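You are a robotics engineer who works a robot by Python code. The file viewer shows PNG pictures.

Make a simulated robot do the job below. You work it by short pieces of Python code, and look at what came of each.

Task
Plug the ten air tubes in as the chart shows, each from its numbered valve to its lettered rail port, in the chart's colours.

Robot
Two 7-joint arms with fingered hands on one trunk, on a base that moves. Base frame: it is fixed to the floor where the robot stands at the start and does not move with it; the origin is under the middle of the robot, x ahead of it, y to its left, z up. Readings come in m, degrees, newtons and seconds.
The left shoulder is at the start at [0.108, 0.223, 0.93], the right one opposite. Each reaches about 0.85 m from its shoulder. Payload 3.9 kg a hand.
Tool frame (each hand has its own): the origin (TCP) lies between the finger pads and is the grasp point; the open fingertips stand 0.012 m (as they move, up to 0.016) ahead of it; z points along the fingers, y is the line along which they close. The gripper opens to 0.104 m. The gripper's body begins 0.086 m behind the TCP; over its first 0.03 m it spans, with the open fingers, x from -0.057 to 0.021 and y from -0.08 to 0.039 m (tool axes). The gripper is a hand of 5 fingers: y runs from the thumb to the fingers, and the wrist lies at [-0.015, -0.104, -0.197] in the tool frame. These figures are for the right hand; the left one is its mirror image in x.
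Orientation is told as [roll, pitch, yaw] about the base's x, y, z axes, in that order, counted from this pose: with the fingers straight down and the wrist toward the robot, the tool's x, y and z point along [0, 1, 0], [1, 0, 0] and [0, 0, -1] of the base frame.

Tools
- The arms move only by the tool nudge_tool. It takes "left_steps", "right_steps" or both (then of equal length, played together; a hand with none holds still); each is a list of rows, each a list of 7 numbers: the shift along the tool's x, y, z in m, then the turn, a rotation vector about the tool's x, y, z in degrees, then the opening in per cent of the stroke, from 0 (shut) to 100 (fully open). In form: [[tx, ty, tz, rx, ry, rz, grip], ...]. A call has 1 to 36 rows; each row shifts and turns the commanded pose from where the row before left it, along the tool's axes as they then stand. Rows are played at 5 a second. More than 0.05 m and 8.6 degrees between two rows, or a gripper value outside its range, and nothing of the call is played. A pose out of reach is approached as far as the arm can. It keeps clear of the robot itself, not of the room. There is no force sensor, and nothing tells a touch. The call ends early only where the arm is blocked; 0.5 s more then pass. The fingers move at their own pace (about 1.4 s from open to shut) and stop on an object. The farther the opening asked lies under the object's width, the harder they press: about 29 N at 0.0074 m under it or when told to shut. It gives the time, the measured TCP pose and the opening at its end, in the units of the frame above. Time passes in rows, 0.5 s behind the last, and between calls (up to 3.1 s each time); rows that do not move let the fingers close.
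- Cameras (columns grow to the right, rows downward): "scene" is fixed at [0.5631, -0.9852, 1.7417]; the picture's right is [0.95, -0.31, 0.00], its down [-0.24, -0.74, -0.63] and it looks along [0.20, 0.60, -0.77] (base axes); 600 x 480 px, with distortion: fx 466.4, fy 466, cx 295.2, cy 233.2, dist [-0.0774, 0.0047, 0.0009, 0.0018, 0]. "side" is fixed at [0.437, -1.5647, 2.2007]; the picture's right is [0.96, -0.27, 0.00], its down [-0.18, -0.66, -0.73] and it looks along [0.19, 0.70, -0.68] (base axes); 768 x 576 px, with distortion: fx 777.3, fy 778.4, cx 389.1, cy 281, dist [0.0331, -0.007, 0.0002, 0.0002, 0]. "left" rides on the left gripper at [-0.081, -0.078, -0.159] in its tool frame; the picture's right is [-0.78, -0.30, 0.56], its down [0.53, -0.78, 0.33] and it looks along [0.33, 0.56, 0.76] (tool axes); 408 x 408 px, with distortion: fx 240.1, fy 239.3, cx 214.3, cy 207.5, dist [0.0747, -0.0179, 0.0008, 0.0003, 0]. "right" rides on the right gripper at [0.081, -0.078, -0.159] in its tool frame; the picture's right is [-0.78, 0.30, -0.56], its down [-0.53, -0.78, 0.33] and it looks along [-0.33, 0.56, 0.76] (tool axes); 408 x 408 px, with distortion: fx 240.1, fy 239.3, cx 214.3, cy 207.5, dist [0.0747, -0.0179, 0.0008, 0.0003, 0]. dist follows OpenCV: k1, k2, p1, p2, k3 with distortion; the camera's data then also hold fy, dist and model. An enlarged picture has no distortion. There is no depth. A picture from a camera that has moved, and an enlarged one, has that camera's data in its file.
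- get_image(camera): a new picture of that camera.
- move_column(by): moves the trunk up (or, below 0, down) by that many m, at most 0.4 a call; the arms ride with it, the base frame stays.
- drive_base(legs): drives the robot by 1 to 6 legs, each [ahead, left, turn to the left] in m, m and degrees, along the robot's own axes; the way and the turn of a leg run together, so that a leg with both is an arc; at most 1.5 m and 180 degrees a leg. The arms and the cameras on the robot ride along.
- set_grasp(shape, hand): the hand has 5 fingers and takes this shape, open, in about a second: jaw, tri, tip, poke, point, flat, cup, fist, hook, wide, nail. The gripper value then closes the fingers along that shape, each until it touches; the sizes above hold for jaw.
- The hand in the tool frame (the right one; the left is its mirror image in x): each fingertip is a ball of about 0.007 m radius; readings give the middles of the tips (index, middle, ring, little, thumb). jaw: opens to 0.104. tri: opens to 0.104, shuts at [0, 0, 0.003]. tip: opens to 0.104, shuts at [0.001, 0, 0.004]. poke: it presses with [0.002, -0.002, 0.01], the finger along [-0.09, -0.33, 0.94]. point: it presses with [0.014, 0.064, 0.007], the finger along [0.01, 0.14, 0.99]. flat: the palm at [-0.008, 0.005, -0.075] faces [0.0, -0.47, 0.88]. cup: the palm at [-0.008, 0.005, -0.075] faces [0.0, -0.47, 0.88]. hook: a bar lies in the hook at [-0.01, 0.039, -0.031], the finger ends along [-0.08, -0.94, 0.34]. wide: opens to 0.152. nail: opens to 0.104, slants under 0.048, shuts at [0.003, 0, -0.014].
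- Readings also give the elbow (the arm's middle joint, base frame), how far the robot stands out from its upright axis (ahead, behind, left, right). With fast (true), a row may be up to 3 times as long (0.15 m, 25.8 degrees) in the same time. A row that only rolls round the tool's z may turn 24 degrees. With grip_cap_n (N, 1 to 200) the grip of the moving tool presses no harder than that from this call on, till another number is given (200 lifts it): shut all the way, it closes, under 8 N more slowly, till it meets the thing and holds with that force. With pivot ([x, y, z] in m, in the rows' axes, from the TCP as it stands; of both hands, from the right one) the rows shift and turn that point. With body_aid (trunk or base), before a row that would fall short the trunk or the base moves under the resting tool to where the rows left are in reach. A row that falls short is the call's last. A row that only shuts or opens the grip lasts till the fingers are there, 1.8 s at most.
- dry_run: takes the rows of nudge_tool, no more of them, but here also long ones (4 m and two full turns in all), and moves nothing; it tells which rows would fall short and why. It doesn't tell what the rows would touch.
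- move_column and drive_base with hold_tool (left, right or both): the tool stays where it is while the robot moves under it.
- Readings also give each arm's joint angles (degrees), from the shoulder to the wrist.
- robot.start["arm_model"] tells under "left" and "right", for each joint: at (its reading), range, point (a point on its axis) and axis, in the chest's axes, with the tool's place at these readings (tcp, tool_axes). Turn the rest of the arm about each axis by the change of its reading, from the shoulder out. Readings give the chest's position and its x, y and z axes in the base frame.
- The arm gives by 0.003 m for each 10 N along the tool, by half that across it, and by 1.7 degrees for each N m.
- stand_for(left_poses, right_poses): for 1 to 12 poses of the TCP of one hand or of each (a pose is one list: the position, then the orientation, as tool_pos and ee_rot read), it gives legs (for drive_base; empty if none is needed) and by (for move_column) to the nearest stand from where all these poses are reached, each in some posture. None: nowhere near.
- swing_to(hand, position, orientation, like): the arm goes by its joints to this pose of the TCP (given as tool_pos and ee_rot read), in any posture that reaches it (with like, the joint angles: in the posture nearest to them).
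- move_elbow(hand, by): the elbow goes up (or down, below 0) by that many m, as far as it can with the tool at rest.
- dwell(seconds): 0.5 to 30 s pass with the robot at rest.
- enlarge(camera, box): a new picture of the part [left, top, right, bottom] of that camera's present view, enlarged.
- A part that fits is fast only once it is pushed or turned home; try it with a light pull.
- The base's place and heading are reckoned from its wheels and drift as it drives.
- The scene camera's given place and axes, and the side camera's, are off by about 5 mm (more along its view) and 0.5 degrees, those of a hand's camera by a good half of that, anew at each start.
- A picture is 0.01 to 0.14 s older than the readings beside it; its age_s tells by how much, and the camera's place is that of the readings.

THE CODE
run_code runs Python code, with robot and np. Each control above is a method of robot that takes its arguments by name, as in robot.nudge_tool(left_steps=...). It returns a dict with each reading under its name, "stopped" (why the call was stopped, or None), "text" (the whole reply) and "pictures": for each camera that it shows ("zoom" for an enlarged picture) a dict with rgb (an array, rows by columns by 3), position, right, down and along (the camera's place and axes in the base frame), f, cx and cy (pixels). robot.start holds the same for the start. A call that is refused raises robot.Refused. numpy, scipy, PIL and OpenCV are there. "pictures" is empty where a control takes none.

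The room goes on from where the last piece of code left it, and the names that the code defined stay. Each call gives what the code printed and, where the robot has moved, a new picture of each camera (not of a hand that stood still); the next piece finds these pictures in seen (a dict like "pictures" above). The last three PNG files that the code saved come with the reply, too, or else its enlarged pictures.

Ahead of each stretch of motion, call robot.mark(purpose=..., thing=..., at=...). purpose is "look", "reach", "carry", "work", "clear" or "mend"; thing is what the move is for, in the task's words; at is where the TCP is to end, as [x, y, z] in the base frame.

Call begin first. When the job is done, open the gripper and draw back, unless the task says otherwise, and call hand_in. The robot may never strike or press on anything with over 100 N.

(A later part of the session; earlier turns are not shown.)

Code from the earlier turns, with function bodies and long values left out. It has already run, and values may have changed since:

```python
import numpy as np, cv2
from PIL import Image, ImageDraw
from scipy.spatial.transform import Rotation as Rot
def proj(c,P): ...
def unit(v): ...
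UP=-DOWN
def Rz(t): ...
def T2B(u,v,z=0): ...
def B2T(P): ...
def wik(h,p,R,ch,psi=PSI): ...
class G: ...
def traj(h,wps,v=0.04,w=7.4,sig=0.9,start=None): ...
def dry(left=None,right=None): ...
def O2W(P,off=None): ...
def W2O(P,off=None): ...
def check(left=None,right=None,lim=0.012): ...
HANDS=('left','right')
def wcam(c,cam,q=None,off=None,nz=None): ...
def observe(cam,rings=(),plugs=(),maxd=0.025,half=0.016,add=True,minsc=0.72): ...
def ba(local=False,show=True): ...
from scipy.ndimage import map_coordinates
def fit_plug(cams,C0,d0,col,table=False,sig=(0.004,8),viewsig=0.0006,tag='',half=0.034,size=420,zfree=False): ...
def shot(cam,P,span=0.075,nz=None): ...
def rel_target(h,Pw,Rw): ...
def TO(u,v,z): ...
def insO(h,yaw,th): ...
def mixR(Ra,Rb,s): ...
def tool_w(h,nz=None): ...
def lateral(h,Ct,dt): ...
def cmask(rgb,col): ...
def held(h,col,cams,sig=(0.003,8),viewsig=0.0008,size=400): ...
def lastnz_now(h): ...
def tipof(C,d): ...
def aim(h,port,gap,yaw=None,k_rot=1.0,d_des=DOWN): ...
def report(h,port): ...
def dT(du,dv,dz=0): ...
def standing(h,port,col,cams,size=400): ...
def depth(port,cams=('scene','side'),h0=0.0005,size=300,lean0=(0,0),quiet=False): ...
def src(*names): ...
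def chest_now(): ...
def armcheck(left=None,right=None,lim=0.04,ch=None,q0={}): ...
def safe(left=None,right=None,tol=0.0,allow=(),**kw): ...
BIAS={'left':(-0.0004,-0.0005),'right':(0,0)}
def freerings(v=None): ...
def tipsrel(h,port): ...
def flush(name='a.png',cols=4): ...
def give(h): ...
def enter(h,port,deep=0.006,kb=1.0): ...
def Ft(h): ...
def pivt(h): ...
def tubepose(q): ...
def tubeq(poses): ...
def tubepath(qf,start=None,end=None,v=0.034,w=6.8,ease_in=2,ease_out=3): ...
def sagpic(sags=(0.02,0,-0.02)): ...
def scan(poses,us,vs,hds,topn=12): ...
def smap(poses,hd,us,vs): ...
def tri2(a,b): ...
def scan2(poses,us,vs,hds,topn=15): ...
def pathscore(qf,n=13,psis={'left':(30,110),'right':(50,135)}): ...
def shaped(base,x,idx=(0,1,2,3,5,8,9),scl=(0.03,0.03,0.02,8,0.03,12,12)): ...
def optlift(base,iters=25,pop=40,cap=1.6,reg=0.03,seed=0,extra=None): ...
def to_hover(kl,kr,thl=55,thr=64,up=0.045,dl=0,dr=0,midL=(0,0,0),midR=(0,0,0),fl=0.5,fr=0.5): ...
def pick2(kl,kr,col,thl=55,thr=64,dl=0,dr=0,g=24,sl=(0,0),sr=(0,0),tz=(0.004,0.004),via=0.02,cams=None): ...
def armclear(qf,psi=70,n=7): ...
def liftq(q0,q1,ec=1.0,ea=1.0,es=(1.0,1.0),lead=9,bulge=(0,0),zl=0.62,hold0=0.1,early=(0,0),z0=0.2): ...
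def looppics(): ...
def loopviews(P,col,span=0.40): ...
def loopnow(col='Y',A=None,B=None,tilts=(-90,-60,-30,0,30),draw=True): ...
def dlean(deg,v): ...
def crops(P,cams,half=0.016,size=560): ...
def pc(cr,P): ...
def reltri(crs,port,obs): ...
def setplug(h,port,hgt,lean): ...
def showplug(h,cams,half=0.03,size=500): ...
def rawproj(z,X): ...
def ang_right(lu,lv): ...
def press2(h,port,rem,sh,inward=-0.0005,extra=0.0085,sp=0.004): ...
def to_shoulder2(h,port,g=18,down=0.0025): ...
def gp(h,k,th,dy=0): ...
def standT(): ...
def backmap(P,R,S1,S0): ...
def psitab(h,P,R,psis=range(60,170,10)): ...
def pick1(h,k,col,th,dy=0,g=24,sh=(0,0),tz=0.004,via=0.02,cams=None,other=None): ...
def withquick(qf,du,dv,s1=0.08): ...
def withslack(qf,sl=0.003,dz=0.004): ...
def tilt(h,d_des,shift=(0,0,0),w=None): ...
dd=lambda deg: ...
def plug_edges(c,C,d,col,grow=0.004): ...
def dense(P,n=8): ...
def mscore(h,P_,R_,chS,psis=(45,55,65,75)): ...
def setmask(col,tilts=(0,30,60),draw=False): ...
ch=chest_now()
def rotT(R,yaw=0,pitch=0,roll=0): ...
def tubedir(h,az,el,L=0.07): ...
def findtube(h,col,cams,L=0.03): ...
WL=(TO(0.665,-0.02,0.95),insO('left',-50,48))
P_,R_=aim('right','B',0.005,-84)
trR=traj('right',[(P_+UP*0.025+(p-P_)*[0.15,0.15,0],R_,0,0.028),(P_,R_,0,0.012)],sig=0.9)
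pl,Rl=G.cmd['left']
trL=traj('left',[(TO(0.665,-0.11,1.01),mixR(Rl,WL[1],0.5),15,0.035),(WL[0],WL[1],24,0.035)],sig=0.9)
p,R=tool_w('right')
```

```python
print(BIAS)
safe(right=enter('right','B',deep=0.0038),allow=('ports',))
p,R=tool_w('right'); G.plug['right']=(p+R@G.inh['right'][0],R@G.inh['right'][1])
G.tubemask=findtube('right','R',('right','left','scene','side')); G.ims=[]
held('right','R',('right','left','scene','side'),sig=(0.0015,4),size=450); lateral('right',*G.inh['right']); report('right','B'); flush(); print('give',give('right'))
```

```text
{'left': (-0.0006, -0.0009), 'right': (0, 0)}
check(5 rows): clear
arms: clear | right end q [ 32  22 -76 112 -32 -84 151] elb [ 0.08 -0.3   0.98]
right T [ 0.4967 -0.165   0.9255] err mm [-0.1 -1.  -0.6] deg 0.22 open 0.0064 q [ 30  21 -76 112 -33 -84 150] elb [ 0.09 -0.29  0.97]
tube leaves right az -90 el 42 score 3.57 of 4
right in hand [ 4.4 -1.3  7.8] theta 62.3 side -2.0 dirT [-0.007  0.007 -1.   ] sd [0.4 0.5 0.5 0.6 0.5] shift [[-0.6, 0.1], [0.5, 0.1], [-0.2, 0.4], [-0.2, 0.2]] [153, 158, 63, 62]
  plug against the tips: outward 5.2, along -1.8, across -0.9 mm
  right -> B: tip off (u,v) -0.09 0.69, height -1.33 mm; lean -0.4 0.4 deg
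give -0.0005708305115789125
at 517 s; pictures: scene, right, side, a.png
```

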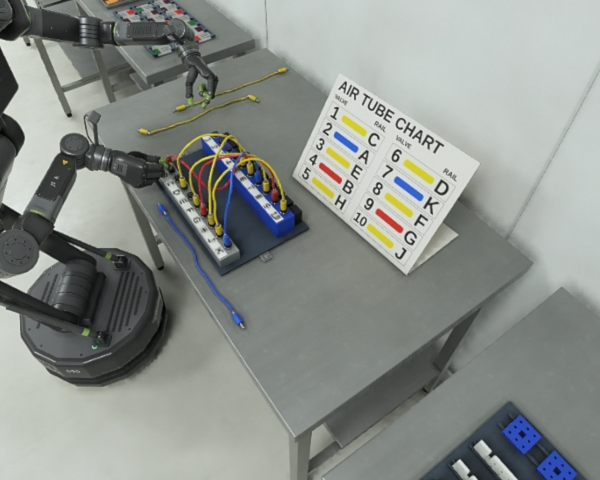

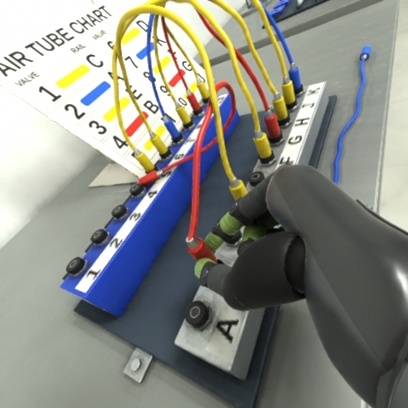

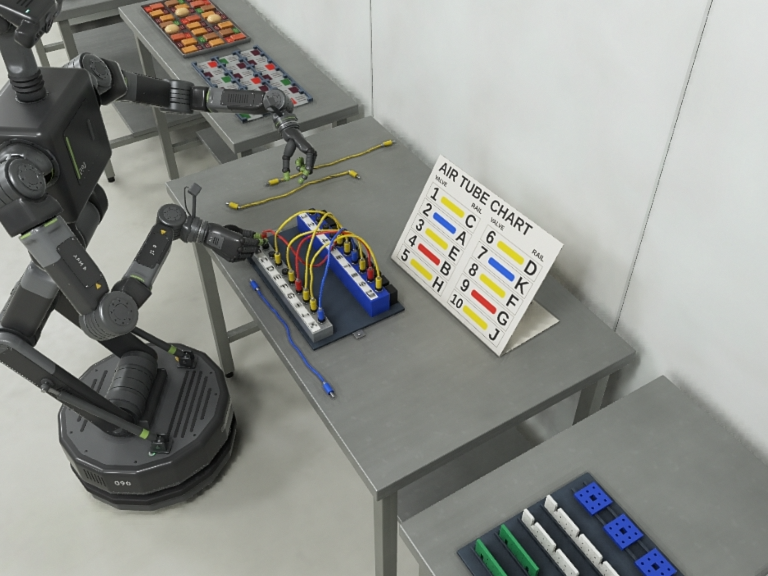

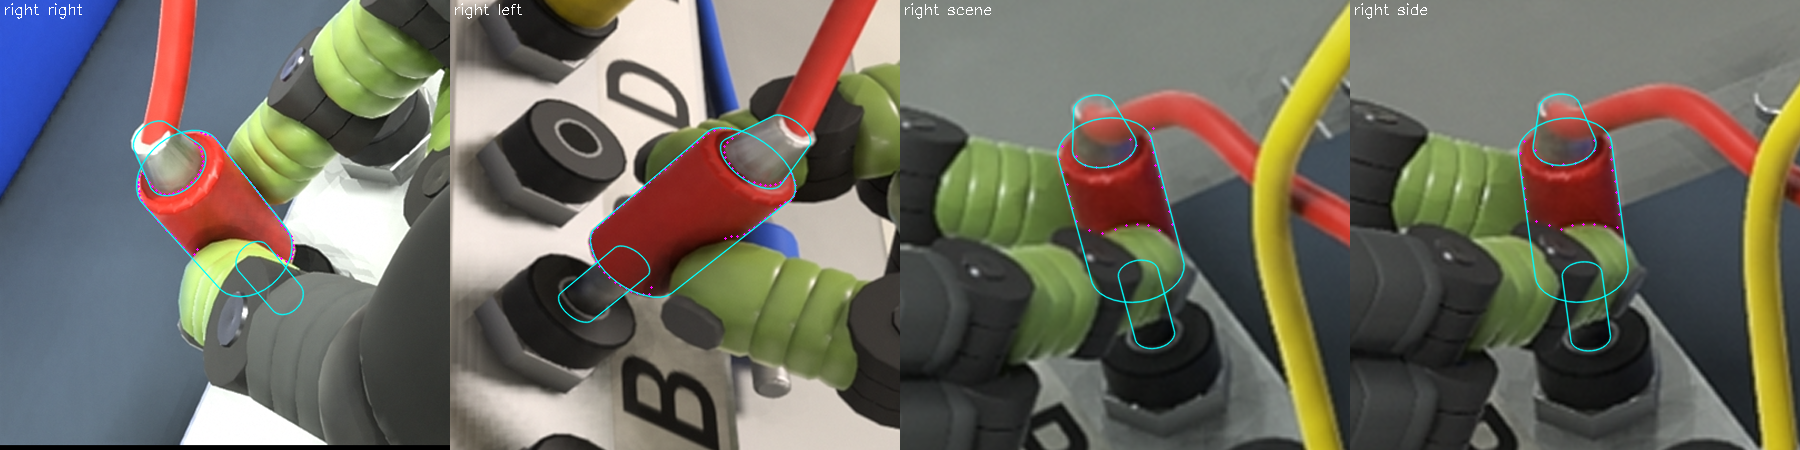

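```python
p,R=G.cmd['right']; Ct,dt=G.inh['right']; e=unit(np.cross([0,1,0],dt)); e=e if e[2]>0 else -e
p0=p-UP*0.0028; p1=p0+R@e*0.0045+UP*0.0015
safe(right=[(p-UP*0.0014,R,0),(p0,R,0),(p0,R,0),(p0,R,16.5),((p0+p1)/2,R,16.5),(p1,R,16.5)],allow=('ports',))
G.tubemask=None; r=depth('B',('left','scene','side'),h0=0.0098,size=300); G.plug['right']=(r[2],r[3])
G.tubemask=findtube('right','R',('right','left','scene','side')); G.ims=[]
r=depth('B',('right','left','scene','side'),h0=0.0098,size=300); G.plug['right']=(r[2],r[3]); G.ims=[]
standing('right','B','R',('right','left','scene','side'),size=450); lateral('right',*G.inh['right']); tipsrel('right','B'); flush()
```

```text
check(6 rows): clear
arms: clear | right end q [ 30  21 -74 111 -33 -83 149] elb [ 0.08 -0.29  0.97]
right T [ 0.5006 -0.1648  0.922 ] err mm [-0.6 -1.5 -2.7] deg 0.28 open 0.0153 q [ 31  21 -76 111 -33 -83 150] elb [ 0.09 -0.29  0.98]
B: sleeve 13.32 mm above the collar, lean -4.5 -3.3 [160, 66, 59]
tube leaves right az -102 el 30 score 3.30 of 4
B: sleeve 10.47 mm above the collar, lean -4.1 -1.9 [191, 160, 58, 55]
  right -> B: tip off (u,v) -0.55 0.05, height -2.94 mm; lean -4.2 -1.8 deg
  plug against the tips: outward 1.6, along -21.4, across -1.7 mm
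   [179, 162, 59, 54] [[-1.7, -0.2], [0.5, 0.1], [-0.3, 0.7], [-0.2, 0.6]]
  plug against the tips: outward 1.6, along -2.6, across -1.8 mm
  tips rel port: index [  1.5 -17.6  19.5] thumb [-4.9 14.2 18.9] mid [-1.7 -1.7 19.2] tcp [-5.4 -1.9 20.3]
at 519 s; pictures: scene, right, side, a.png
```

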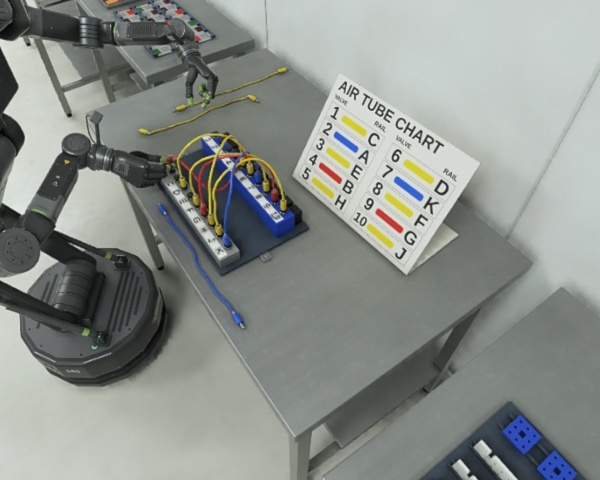

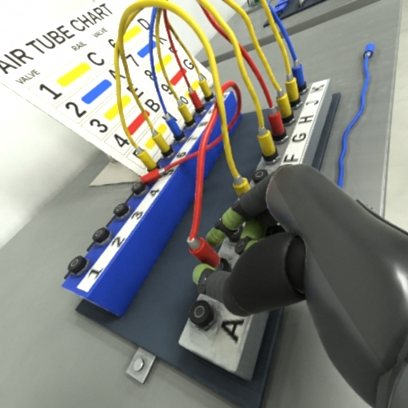

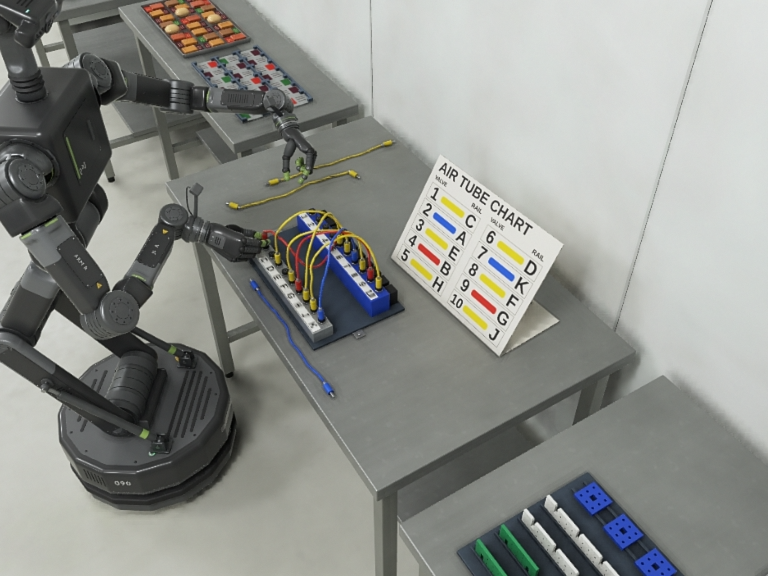

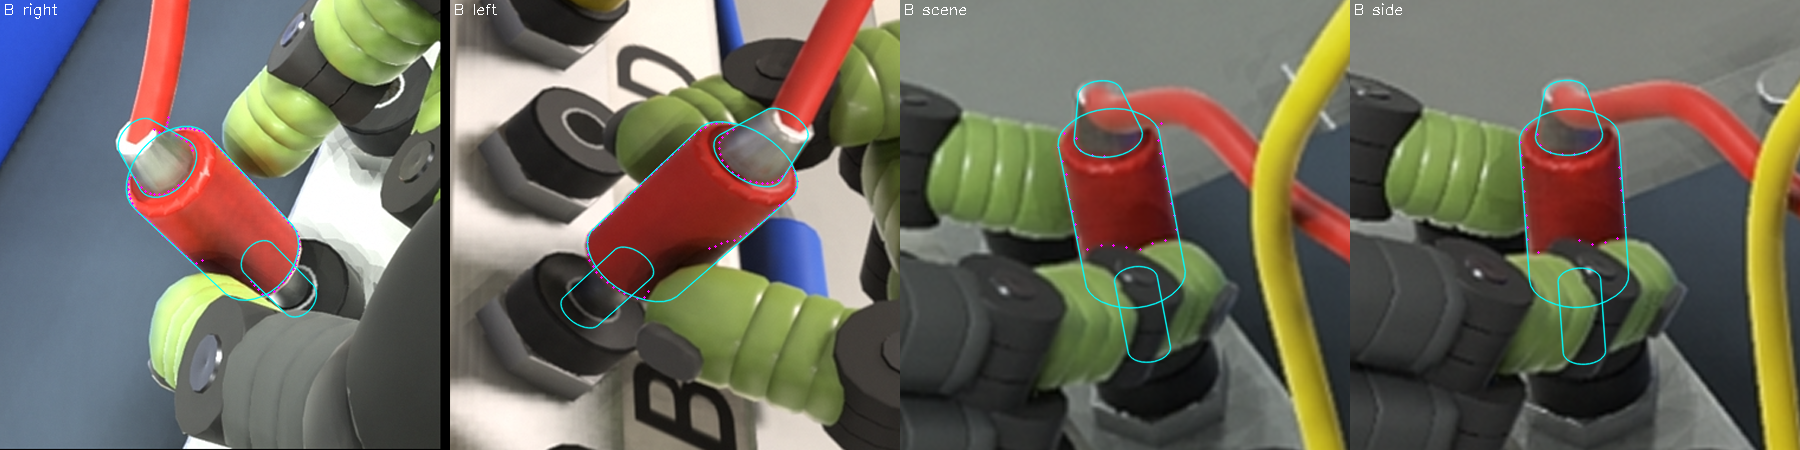

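```python
p,R=G.cmd['right']; Ct,dt=G.inh['right']; e=unit(np.cross([0,1,0],dt)); e=e if e[2]>0 else -e
p1=p+R@e*0.0013+UP*0.003+R[:,1]*(-0.0012)
safe(right=[((p+p1)/2,R,16.5),(p1,R,16.5),(p1,R,0),(p1,R,0),(p1,R,0)],allow=('ports',),grip_cap_n=6)
C,d=G.plug['right']; pw,Rw=tool_w('right'); G.inh['right']=(Rw.T@(C-pw),Rw.T@d)
G.tubemask=findtube('right','R',('right','left','scene','side')); G.ims=[]
held('right','R',('right','left','scene','side'),sig=(0.002,4),size=450); lateral('right',*G.inh['right']); report('right','B'); flush()
p,R=G.cmd['right']; RH=rotT(R,28,-32,0)
trR=traj('right',[(p+UP*0.018,R,0,0.012),(TO(0.505,-0.155,0.975),R,0,0.025),(TO(0.522,-0.095,1.04),mixR(R,RH,0.3),0,0.03),(TO(0.522,-0.088,1.15),mixR(R,RH,0.7),0,0.028),(TO(0.54,-0.078,1.21),mixR(R,RH,0.92),0,0.018),(TO(0.578,-0.062,1.236),RH,0,0.012)],sig=0.9)
print(len(trR)); check(None,trR); armcheck(None,trR); r_=dry(None,trR)
```

```text
check(5 rows): clear
arms: clear | right end q [ 31  20 -75 112 -33 -83 149] elb [ 0.08 -0.29  0.97]
right T [ 0.5033 -0.1629  0.9251] err mm [ 0.7 -0.5 -2.6] deg 0.23 open 0.0082 q [ 31  20 -75 112 -33 -84 150] elb [ 0.09 -0.29  0.98]
tube leaves right az -102 el 42 score 3.77 of 4
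right in hand [ 1.  -2.4  3.1] theta 64.7 side 3.6 dirT [-0.037 -0.094 -0.995] sd [0.4 0.5 0.5 0.6 0.5] shift [[-0.5, -0.0], [0.4, -0.1], [0.0, 0.3], [0.1, 0.1]] [182, 157, 51, 50]
  plug against the tips: outward -0.4, along -0.7, across -1.3 mm
  right -> B: tip off (u,v) -0.21 0.52, height -2.39 mm; lean -2.1 -5.4 deg
21
check(21 rows): clear
arms: right joint margin -6@15 | right end q [  65  -27  -34   95   -5 -119   73] elb [ 0.31 -0.14  1.14]
dry(21 rows): every row is in reach
right fingertips at the last pose, as now bent (base frame): [[0.581, 0.112, 1.231], [0.545, 0.091, 1.279], [0.53, 0.079, 1.277], [0.522, 0.07, 1.276], [0.561, 0.125, 1.232]]
at 521 s; pictures: scene, right, side, a.png
```

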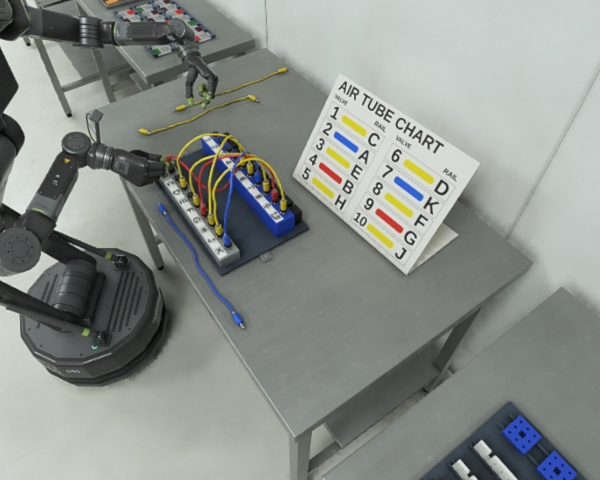

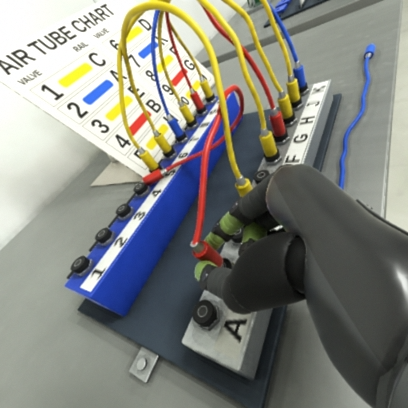

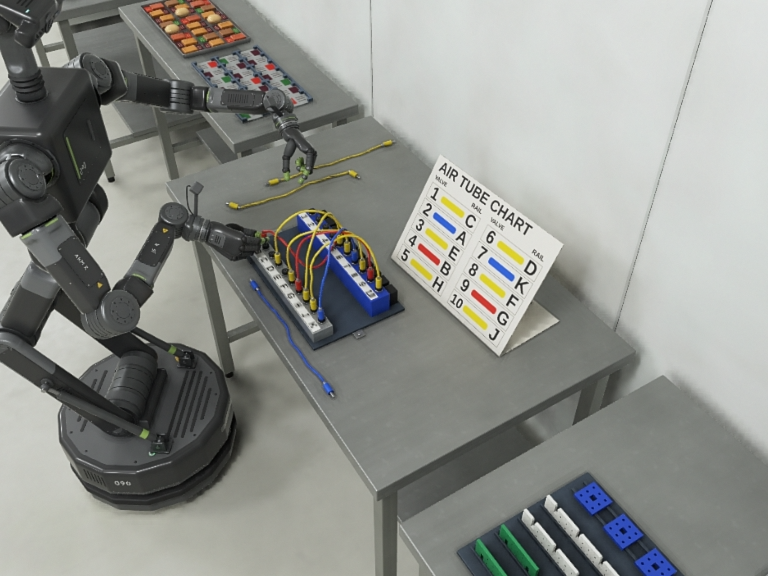

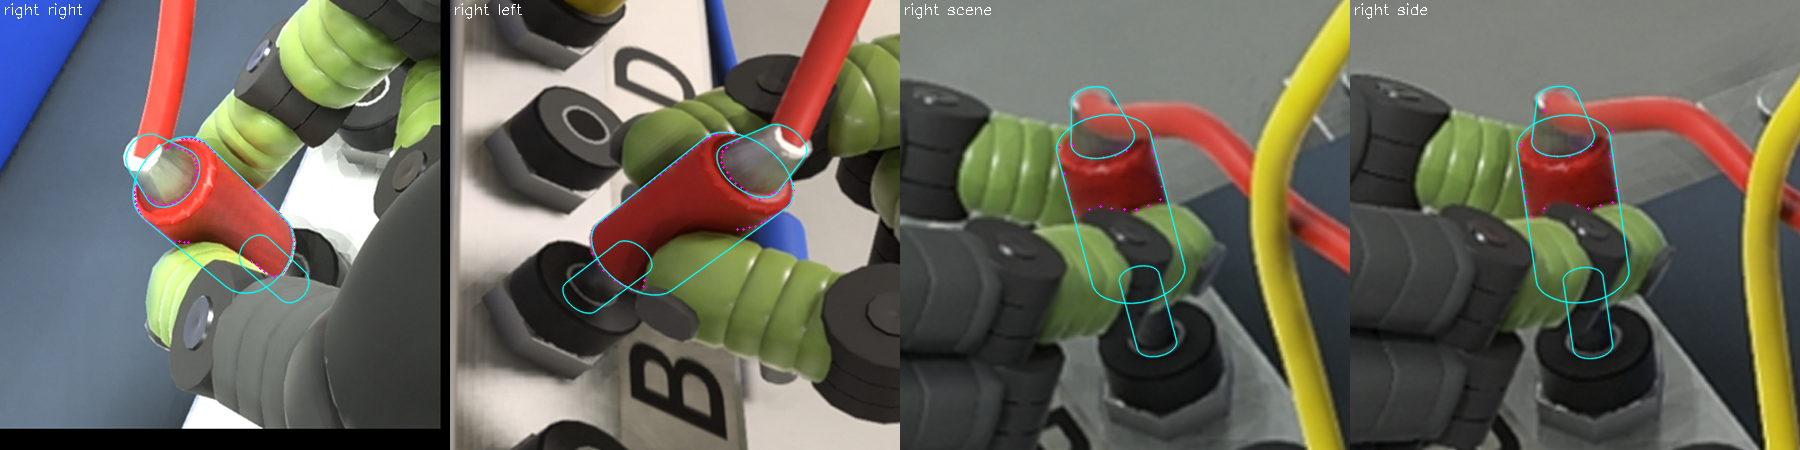

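```python
def hangpath(yaw,pitch,roll,end=(0.585,-0.075),f=(0.35,0.8,0.95)):
    p,R=G.cmd['right']; RH=rotT(R,yaw,pitch,roll)
    return traj('right',[(p+UP*0.006+dT(-0.0005,-0.001),R,0,0.006),(p+UP*0.02,R,0,0.014),(TO(0.507,-0.155,0.975),mixR(R,RH,0.08),0,0.025),(TO(0.53,-0.105,1.04),mixR(R,RH,f[0]),0,0.03),(TO(0.535,-0.098,1.15),mixR(R,RH,f[1]),0,0.028),(TO(0.55,-0.09,1.21),mixR(R,RH,f[2]),0,0.018),(TO(*end,1.236),RH,0,0.012)],sig=0.9)
for yaw,pitch,roll in ((35,-15,0),(45,-20,0),(45,-30,0),(55,-30,0),(35,-25,12),(35,-25,-12),(30,0,0)):
    tr=hangpath(yaw,pitch,roll); print(yaw,pitch,roll,B2T(tr[-1][1]@G.inh['right'][1]).round(2),end=' '); armcheck(None,tr)
```

```text
35 -15 0 [-0.16 -0.27 -0.95] arms: clear | right end q [ 71  -2 -48 106  27 -98 100] elb [ 0.27 -0.27  1.15]
45 -20 0 [-0.17 -0.35 -0.92] arms: clear | right end q [ 73   0 -46 102  36 -94  90] elb [ 0.27 -0.29  1.16]
45 -30 0 [-0.26 -0.47 -0.84] arms: clear | right end q [  77   -5  -45   96   35 -102   83] elb [ 0.29 -0.26  1.18]
55 -30 0 [-0.18 -0.51 -0.84] arms: clear | right end q [ 77  -2 -44  95  43 -96  75] elb [ 0.28 -0.28  1.18]
35 -25 12 [-0.41 -0.23 -0.88] arms: right joint margin 7@12 | right end q [  78   -5  -45   93   40 -105   99] elb [ 0.29 -0.26  1.19]
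35 -25 -12 [-0.17 -0.51 -0.84] arms: clear | right end q [  71   -7  -49  105   14 -104   88] elb [ 0.29 -0.25  1.15]
30 0 0 [ 0.02 -0.1  -1.  ] arms: clear | right end q [ 64   2 -51 113  16 -89 113] elb [ 0.25 -0.28  1.11]
at 521 s; pictures: none, as the robot has not moved
```

```python
trR=hangpath(40,-22,0); print(len(trR))
robot.mark(purpose='mend',thing='red air tube',at=[float(x) for x in O2W(trR[-1][0])])
safe(right=trR,allow=('ports',))
G.tubemask=None
C=crops(T2B(0.585,-0.10,1.03),('scene','side'),half=0.24,size=800); flush('a.png')
showplug('right',('right',),size=450) if False else None
p,R=tool_w('right'); G.plug['right']=(p+R@G.inh['right'][0],R@G.inh['right'][1]); showplug('right',('right','scene','side'),size=450); flush('b.png')
```

```text
21
check(21 rows): clear
arms: clear | right end q [ 74  -3 -46 102  32 -99  92] elb [ 0.28 -0.27  1.16]
right T [ 0.5874 -0.0624  1.235 ] err mm [ 0.5 -0.9 -1. ] deg 0.13 open 0.0075 q [ 86   6 -60 102  45 -90 105] elb [ 0.27 -0.31  1.22]
at 529 s; pictures: scene, right, side, a.png, b.png
```

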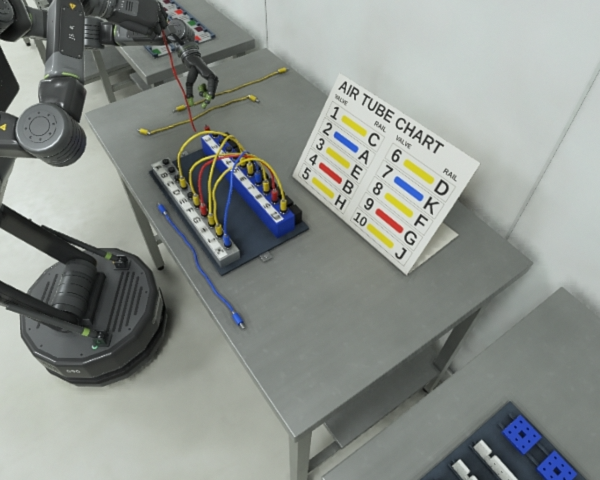

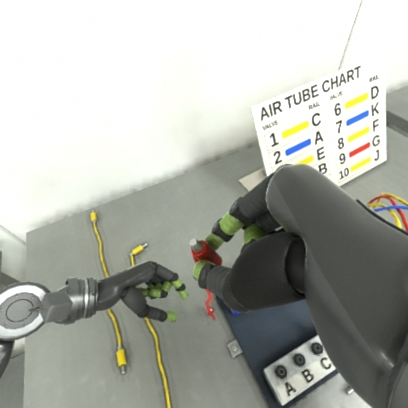

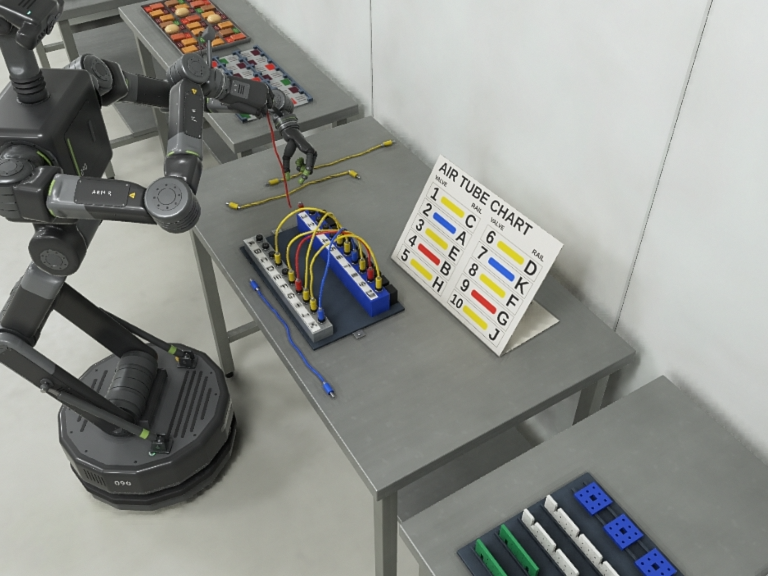

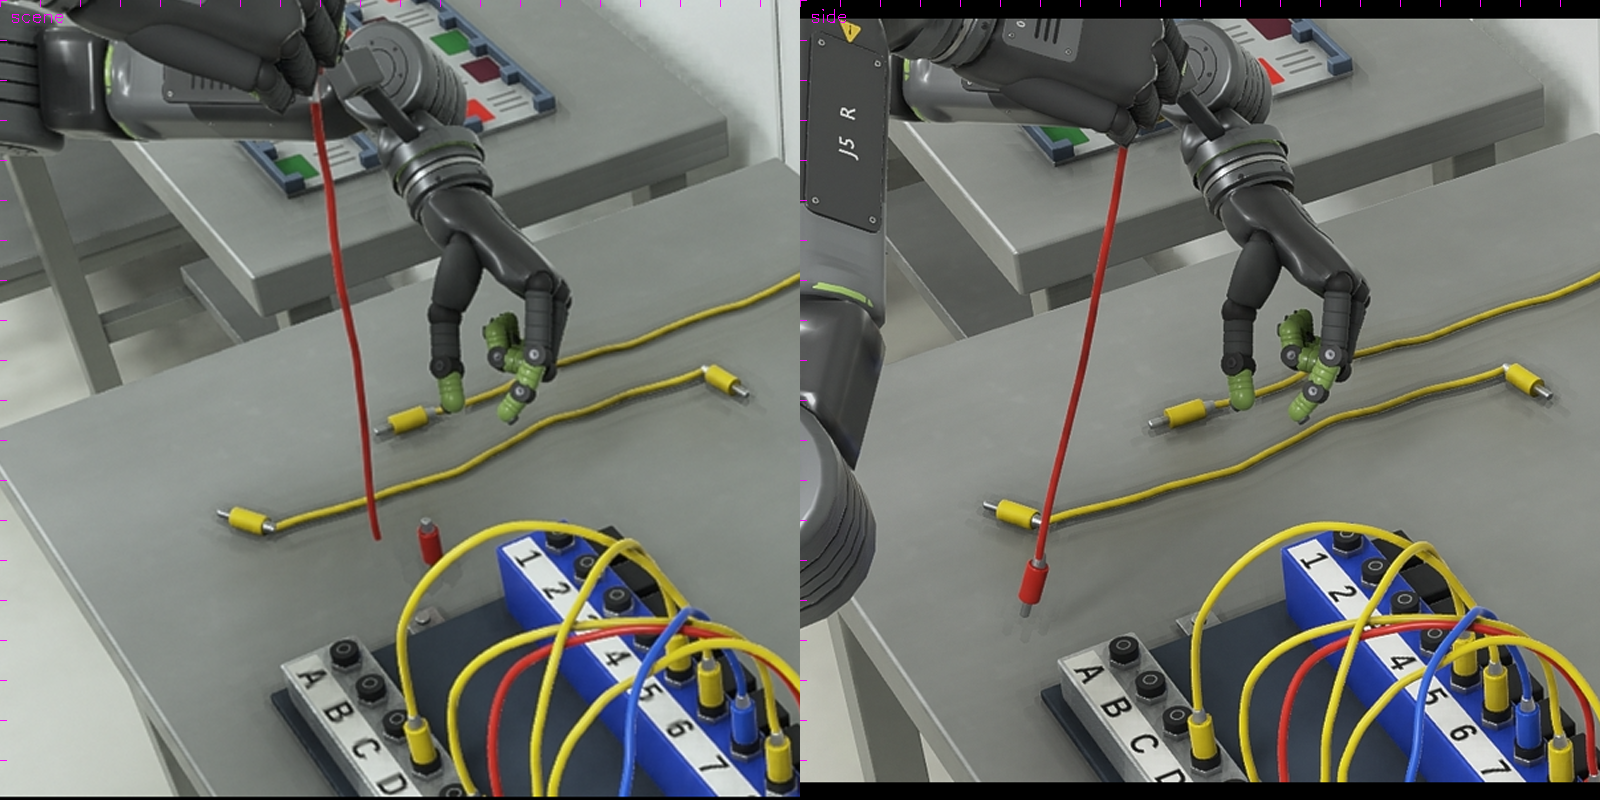

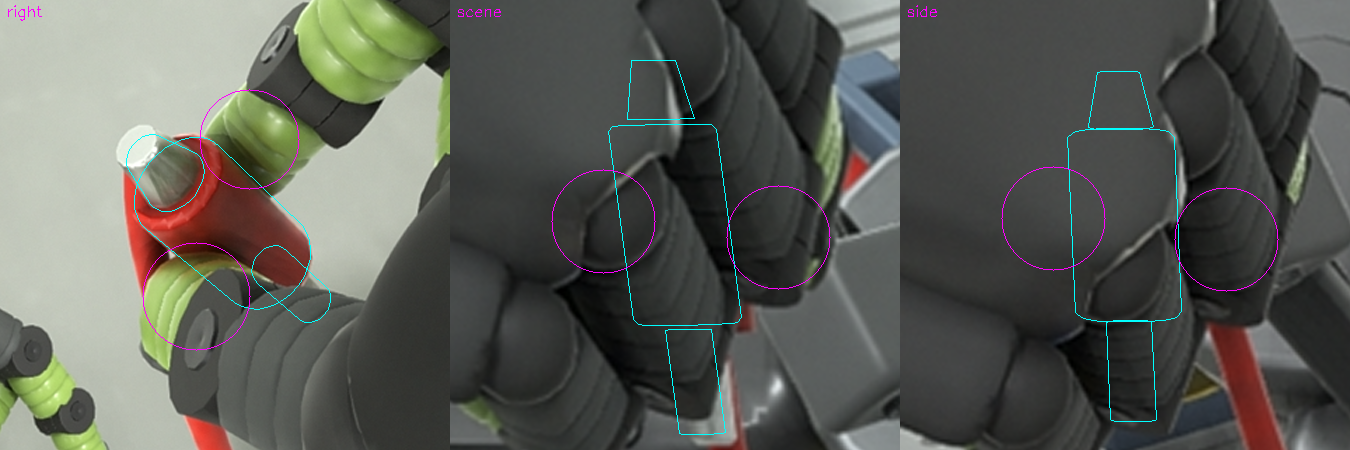

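```python
p,R=G.cmd['right']
safe(right=[(p-UP*d,R,0) for d in (0.003,0.007,0.011,0.014,0.016)])
robot.dwell(seconds=1.0)
C=crops(T2B(0.585,-0.06,0.93),('scene','side'),half=0.13,size=800); flush('a.png')
c=robot.get_image(camera='left')['pictures']['left']; Image.fromarray(c['rgb']).resize((816,816),Image.LANCZOS).save('b.png')
```

```text
check(5 rows): clear
arms: clear | right end q [ 84   7 -61 103  44 -89 105] elb [ 0.26 -0.32  1.21]
right T [ 0.587  -0.0603  1.2184] err mm [-0.4  1.  -1.6] deg 0.03 open 0.0075 q [ 84   7 -61 104  43 -89 106] elb [ 0.27 -0.31  1.21]
at 534 s; pictures: scene, right, side, a.png, b.png
```

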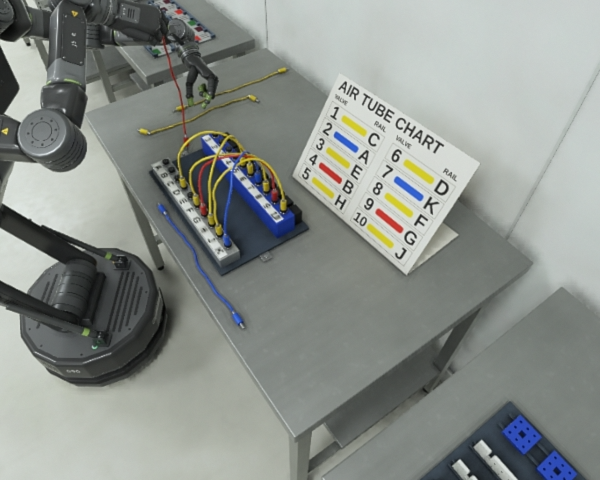

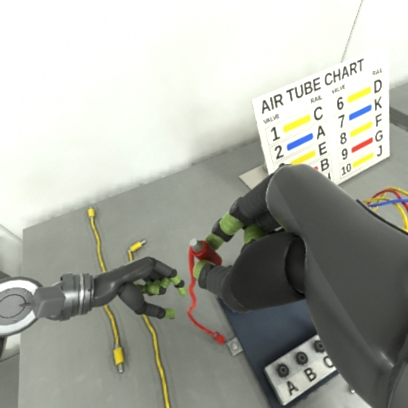

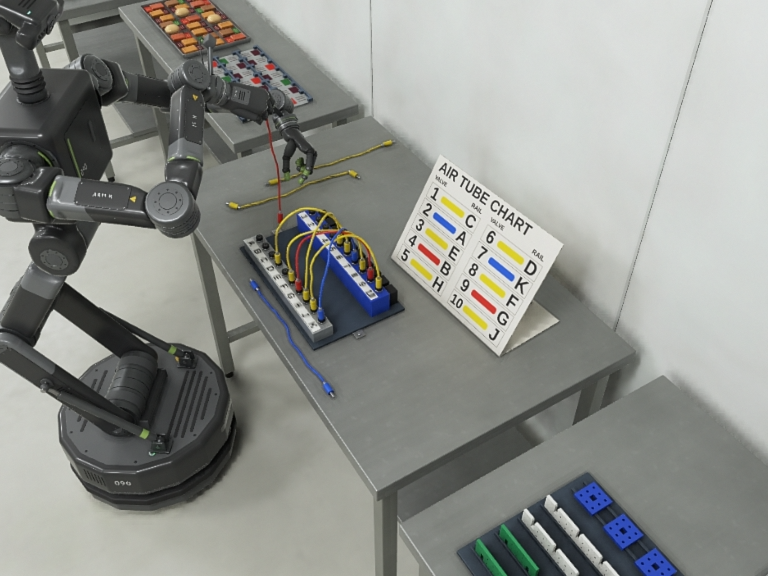

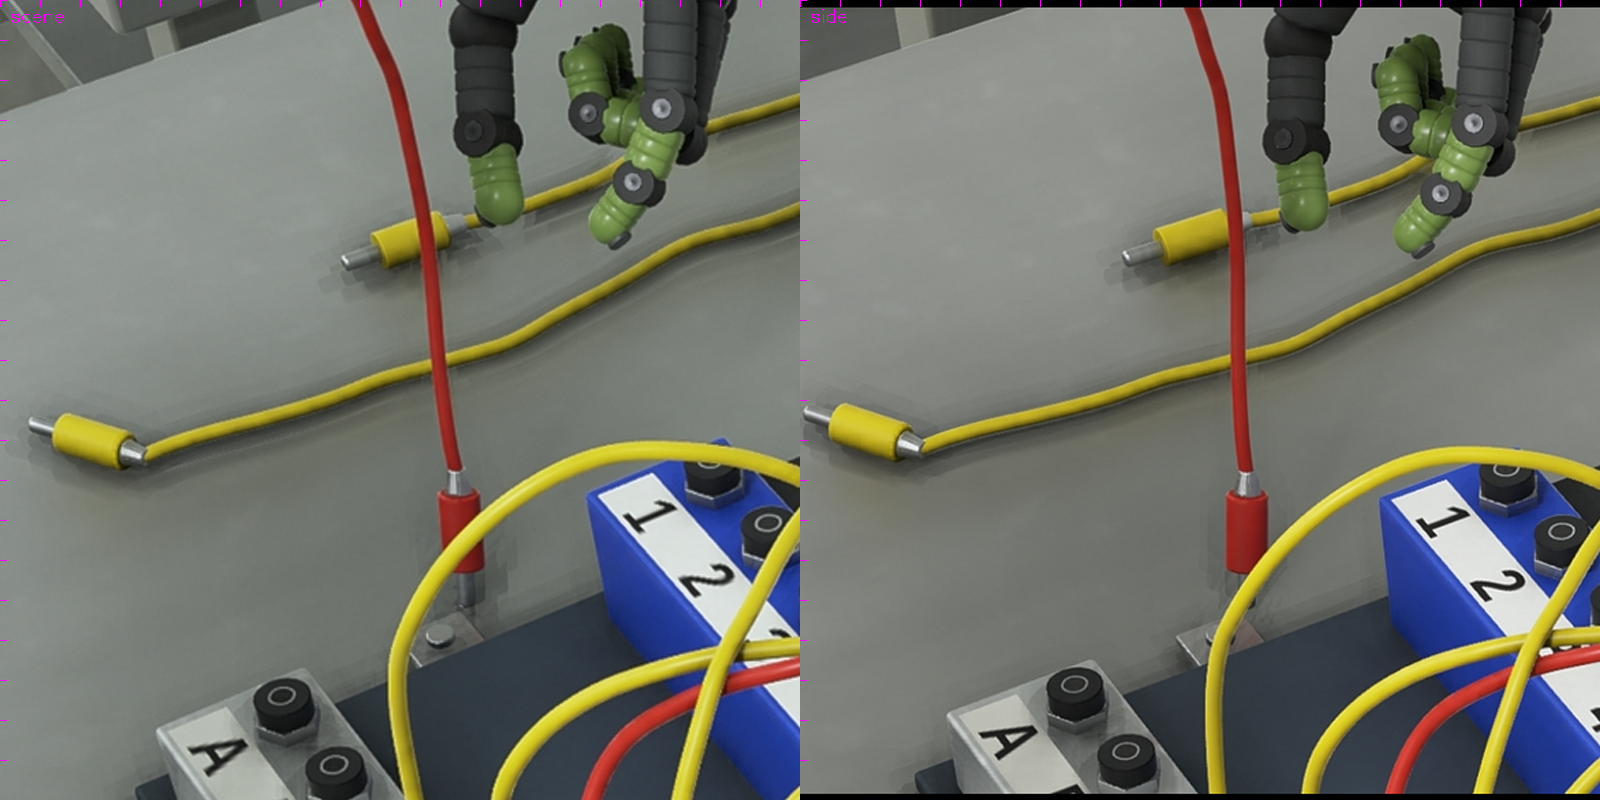

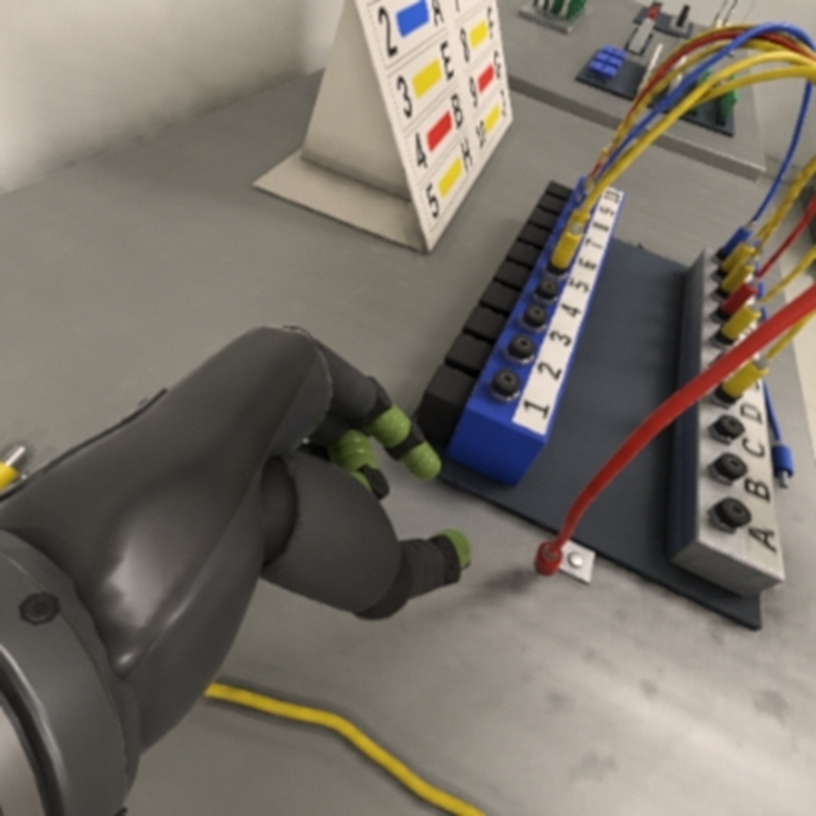

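```python
G.tubemask=None; G.ims=[]
observe('left',rings=freerings(),half=0.008); observe('right',rings=freerings(),half=0.008); ba(local=True,show=False)
d0=unit(T2B(-0.05,-0.6,-0.8)); C0=T2B(0.586,-0.078,G.zt+0.002)-d0*(G.Ls/2+G.Lstem)
G.ims=[]
for it in range(2):
    zs=[z for z in (shot(c,C0,0.08,nz=lastnz_now(c)) for c in ('left','right','scene','side')) if z is not None]; G.ims=[]
    C0,d0=fit_plug(zs,C0,d0,'R',sig=(0.005,12),viewsig=0.0006,size=450,half=0.034,tag='T')
    print(B2T(C0).round(4),B2T(d0).round(3),'tip',B2T(tipof(C0,d0)).round(4),G.fit['n'])
flush()
```

```text
left 1(-0.5,-1.1) A(-0.4,-1.3) 2(-0.4,-1.1) B(-0.4,-1.3) 3(-0.4,-1.0) C(-0.3,-1.3) 4(-0.4,-1.1)
right A(-2.2,0.6) B(-2.3,0.5) C(-2.3,0.5)
[ 0.5936 -0.0648  0.8754] [-0.274 -0.739 -0.615] tip [ 0.5866 -0.0836  0.8597] [102, 80, 47, 69]
[ 0.5933 -0.0655  0.8766] [-0.403 -0.797 -0.45 ] tip [ 0.583  -0.0858  0.8651] [110, 71, 49, 67]
at 534 s; pictures: a.png
```

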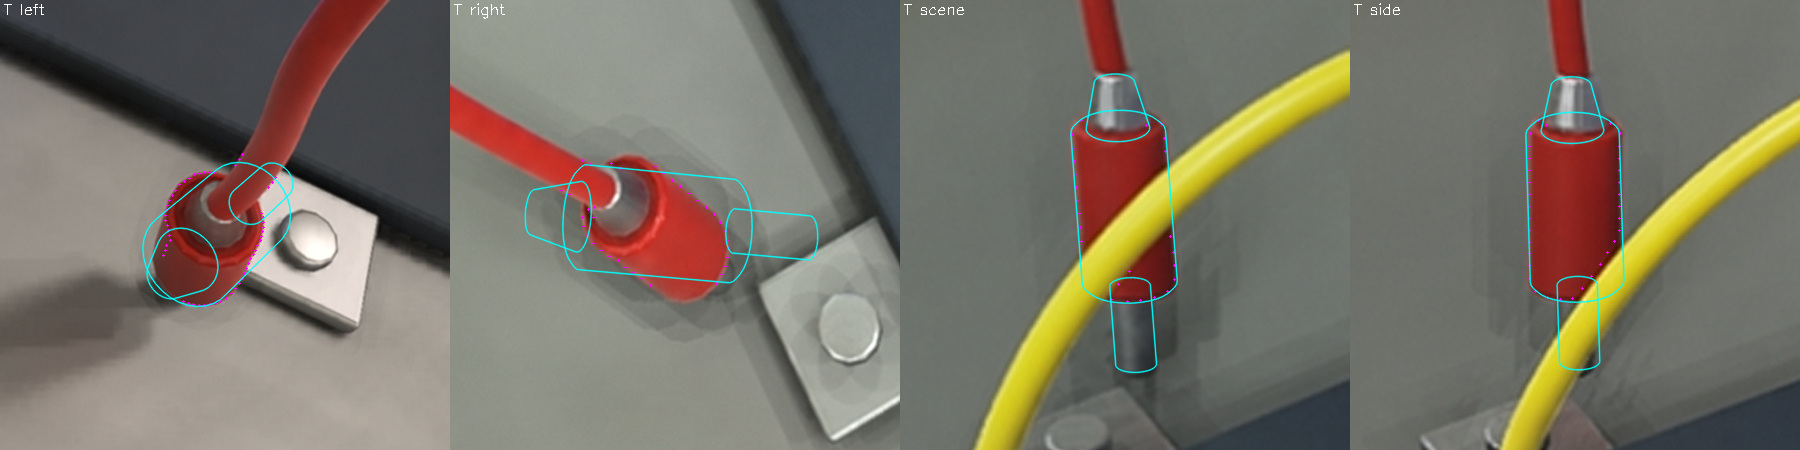

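```python
d0=unit(T2B(-0.17,-0.33,-0.93)); C0=T2B(0.592,-0.068,0.8755)
for it in range(2):
    zs=[z for z in (shot(c,C0,0.08,nz=lastnz_now(c)) for c in ('left','right','scene','side')) if z is not None]; G.ims=[]
    C0,d0=fit_plug(zs,C0,d0,'R',sig=(0.003,5),viewsig=0.0006,size=450,half=0.034,tag='T')
    print(B2T(C0).round(4),B2T(d0).round(3),'tip',B2T(tipof(C0,d0)).round(4),G.fit['n'],(G.fit['shift']*1000).round(1).tolist())
flush()
```

```text
[ 0.5937 -0.0644  0.8755] [-0.241 -0.267 -0.933] tip [ 0.5875 -0.0713  0.8517] [102, 108, 56, 76] [[0.2, -0.0], [0.1, 0.2], [0.1, -0.1], [0.2, -0.0]]
[ 0.5937 -0.0644  0.8755] [-0.242 -0.266 -0.933] tip [ 0.5875 -0.0712  0.8517] [106, 109, 55, 76] [[0.2, 0.0], [0.0, 0.2], [0.1, -0.1], [0.2, -0.1]]
at 534 s; pictures: a.png
```

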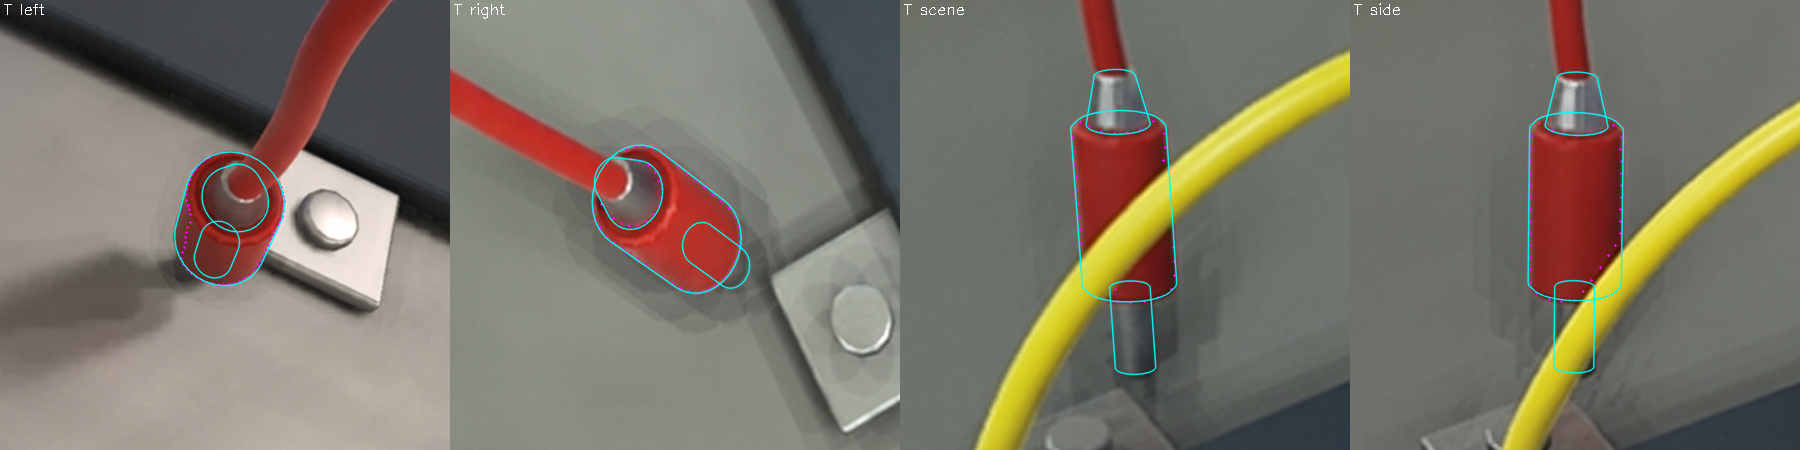

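```python
def frame_for(h,d,yaw,th):
    y=T2B(np.cos(np.radians(yaw)),np.sin(np.radians(yaw)),0); y=unit(y-UP*(y@d)/d[2])
    s=1 if h=='left' else -1; dt=np.array([s*np.sin(np.radians(th)),0,np.cos(np.radians(th))]); yt=np.array([0,1.,0])
    return np.c_[d,y,np.cross(d,y)]@np.c_[dt,yt,np.cross(dt,yt)].T
CT,dTT=C0.copy(),d0.copy()
pw,Rw=tool_w('right'); Spiv=pw+Rw@pivt('right'); Tpiv=CT-dTT*0.018
s=np.linspace(0,1,40)[:,None]; bow=Tpiv+(Spiv-Tpiv)*s+T2B(0.42,0.9,0)*0.036*np.sin(np.pi*s)
G.ims=[]
for cam in ('scene','left','right'):
    c=wcam(robot.get_image(camera=cam)['pictures'][cam],cam); im=c['rgb'].copy()
    for q in proj(c,bow):
        if np.all(np.abs(q)<2000): cv2.circle(im,(int(q[0]),int(q[1])),1,(255,0,255),-1)
    G.ims.append(cv2.resize(im[:300,:300] if cam=='scene' else im,(600,600)))
flush()
ch=chest_now(); MID=np.array([0,-0.001,0.0035])
for y0 in (-15,0,12,25):
    Rw_=frame_for('left',dTT,y0,48); P_,R_=rel_target('left',CT-Rw_@MID,Rw_); o=wik('left',P_,R_,ch,np.radians([50.,70.,90.]))
    print(y0,B2T(Rw_[:,2]).round(2),o[0][:3].round(0).tolist(),o[4][:3].round(0)); check([(P_,R_,24)])
```

```text
-15 [-0.3  -0.87 -0.39] [[2.0, 37.0, -20.0, 103.0, 57.0, -27.0, 60.0], [13.0, 50.0, -41.0, 103.0, 39.0, -14.0, 91.0], [34.0, 58.0, -72.0, 103.0, -25.0, -12.0, 168.0]] [41. 41.  4.]
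check(1 rows): left table lpip -8.3mm@0
0 [-0.11 -0.89 -0.43] [[2.0, 38.0, -26.0, 111.0, 16.0, -35.0, 108.0], [15.0, 51.0, -48.0, 111.0, 0.0, -32.0, 139.0], [40.0, 58.0, -80.0, 111.0, -15.0, -35.0, 170.0]] [33. 33.  2.]
check(1 rows): left table lpip -5.6mm@0
12 [ 0.03 -0.88 -0.48] [[6.0, 39.0, -34.0, 115.0, -0.0, -49.0, 130.0], [22.0, 50.0, -57.0, 115.0, -5.0, -50.0, 153.0], [48.0, 55.0, -89.0, 115.0, -10.0, -52.0, 175.0]] [29. 19. -3.]
check(1 rows): left table lpip -2.5mm@0
25 [ 0.18 -0.83 -0.53] [[13.0, 38.0, -44.0, 118.0, -6.0, -67.0, 145.0], [31.0, 47.0, -67.0, 118.0, -4.0, -68.0, 164.0], [56.0, 49.0, -97.0, 118.0, -2.0, -69.0, -177.0]] [26.  8. -5.]
check(1 rows): left table itip 12.0mm@0; left table lpip 1.5mm@0
at 534 s; pictures: a.png
```

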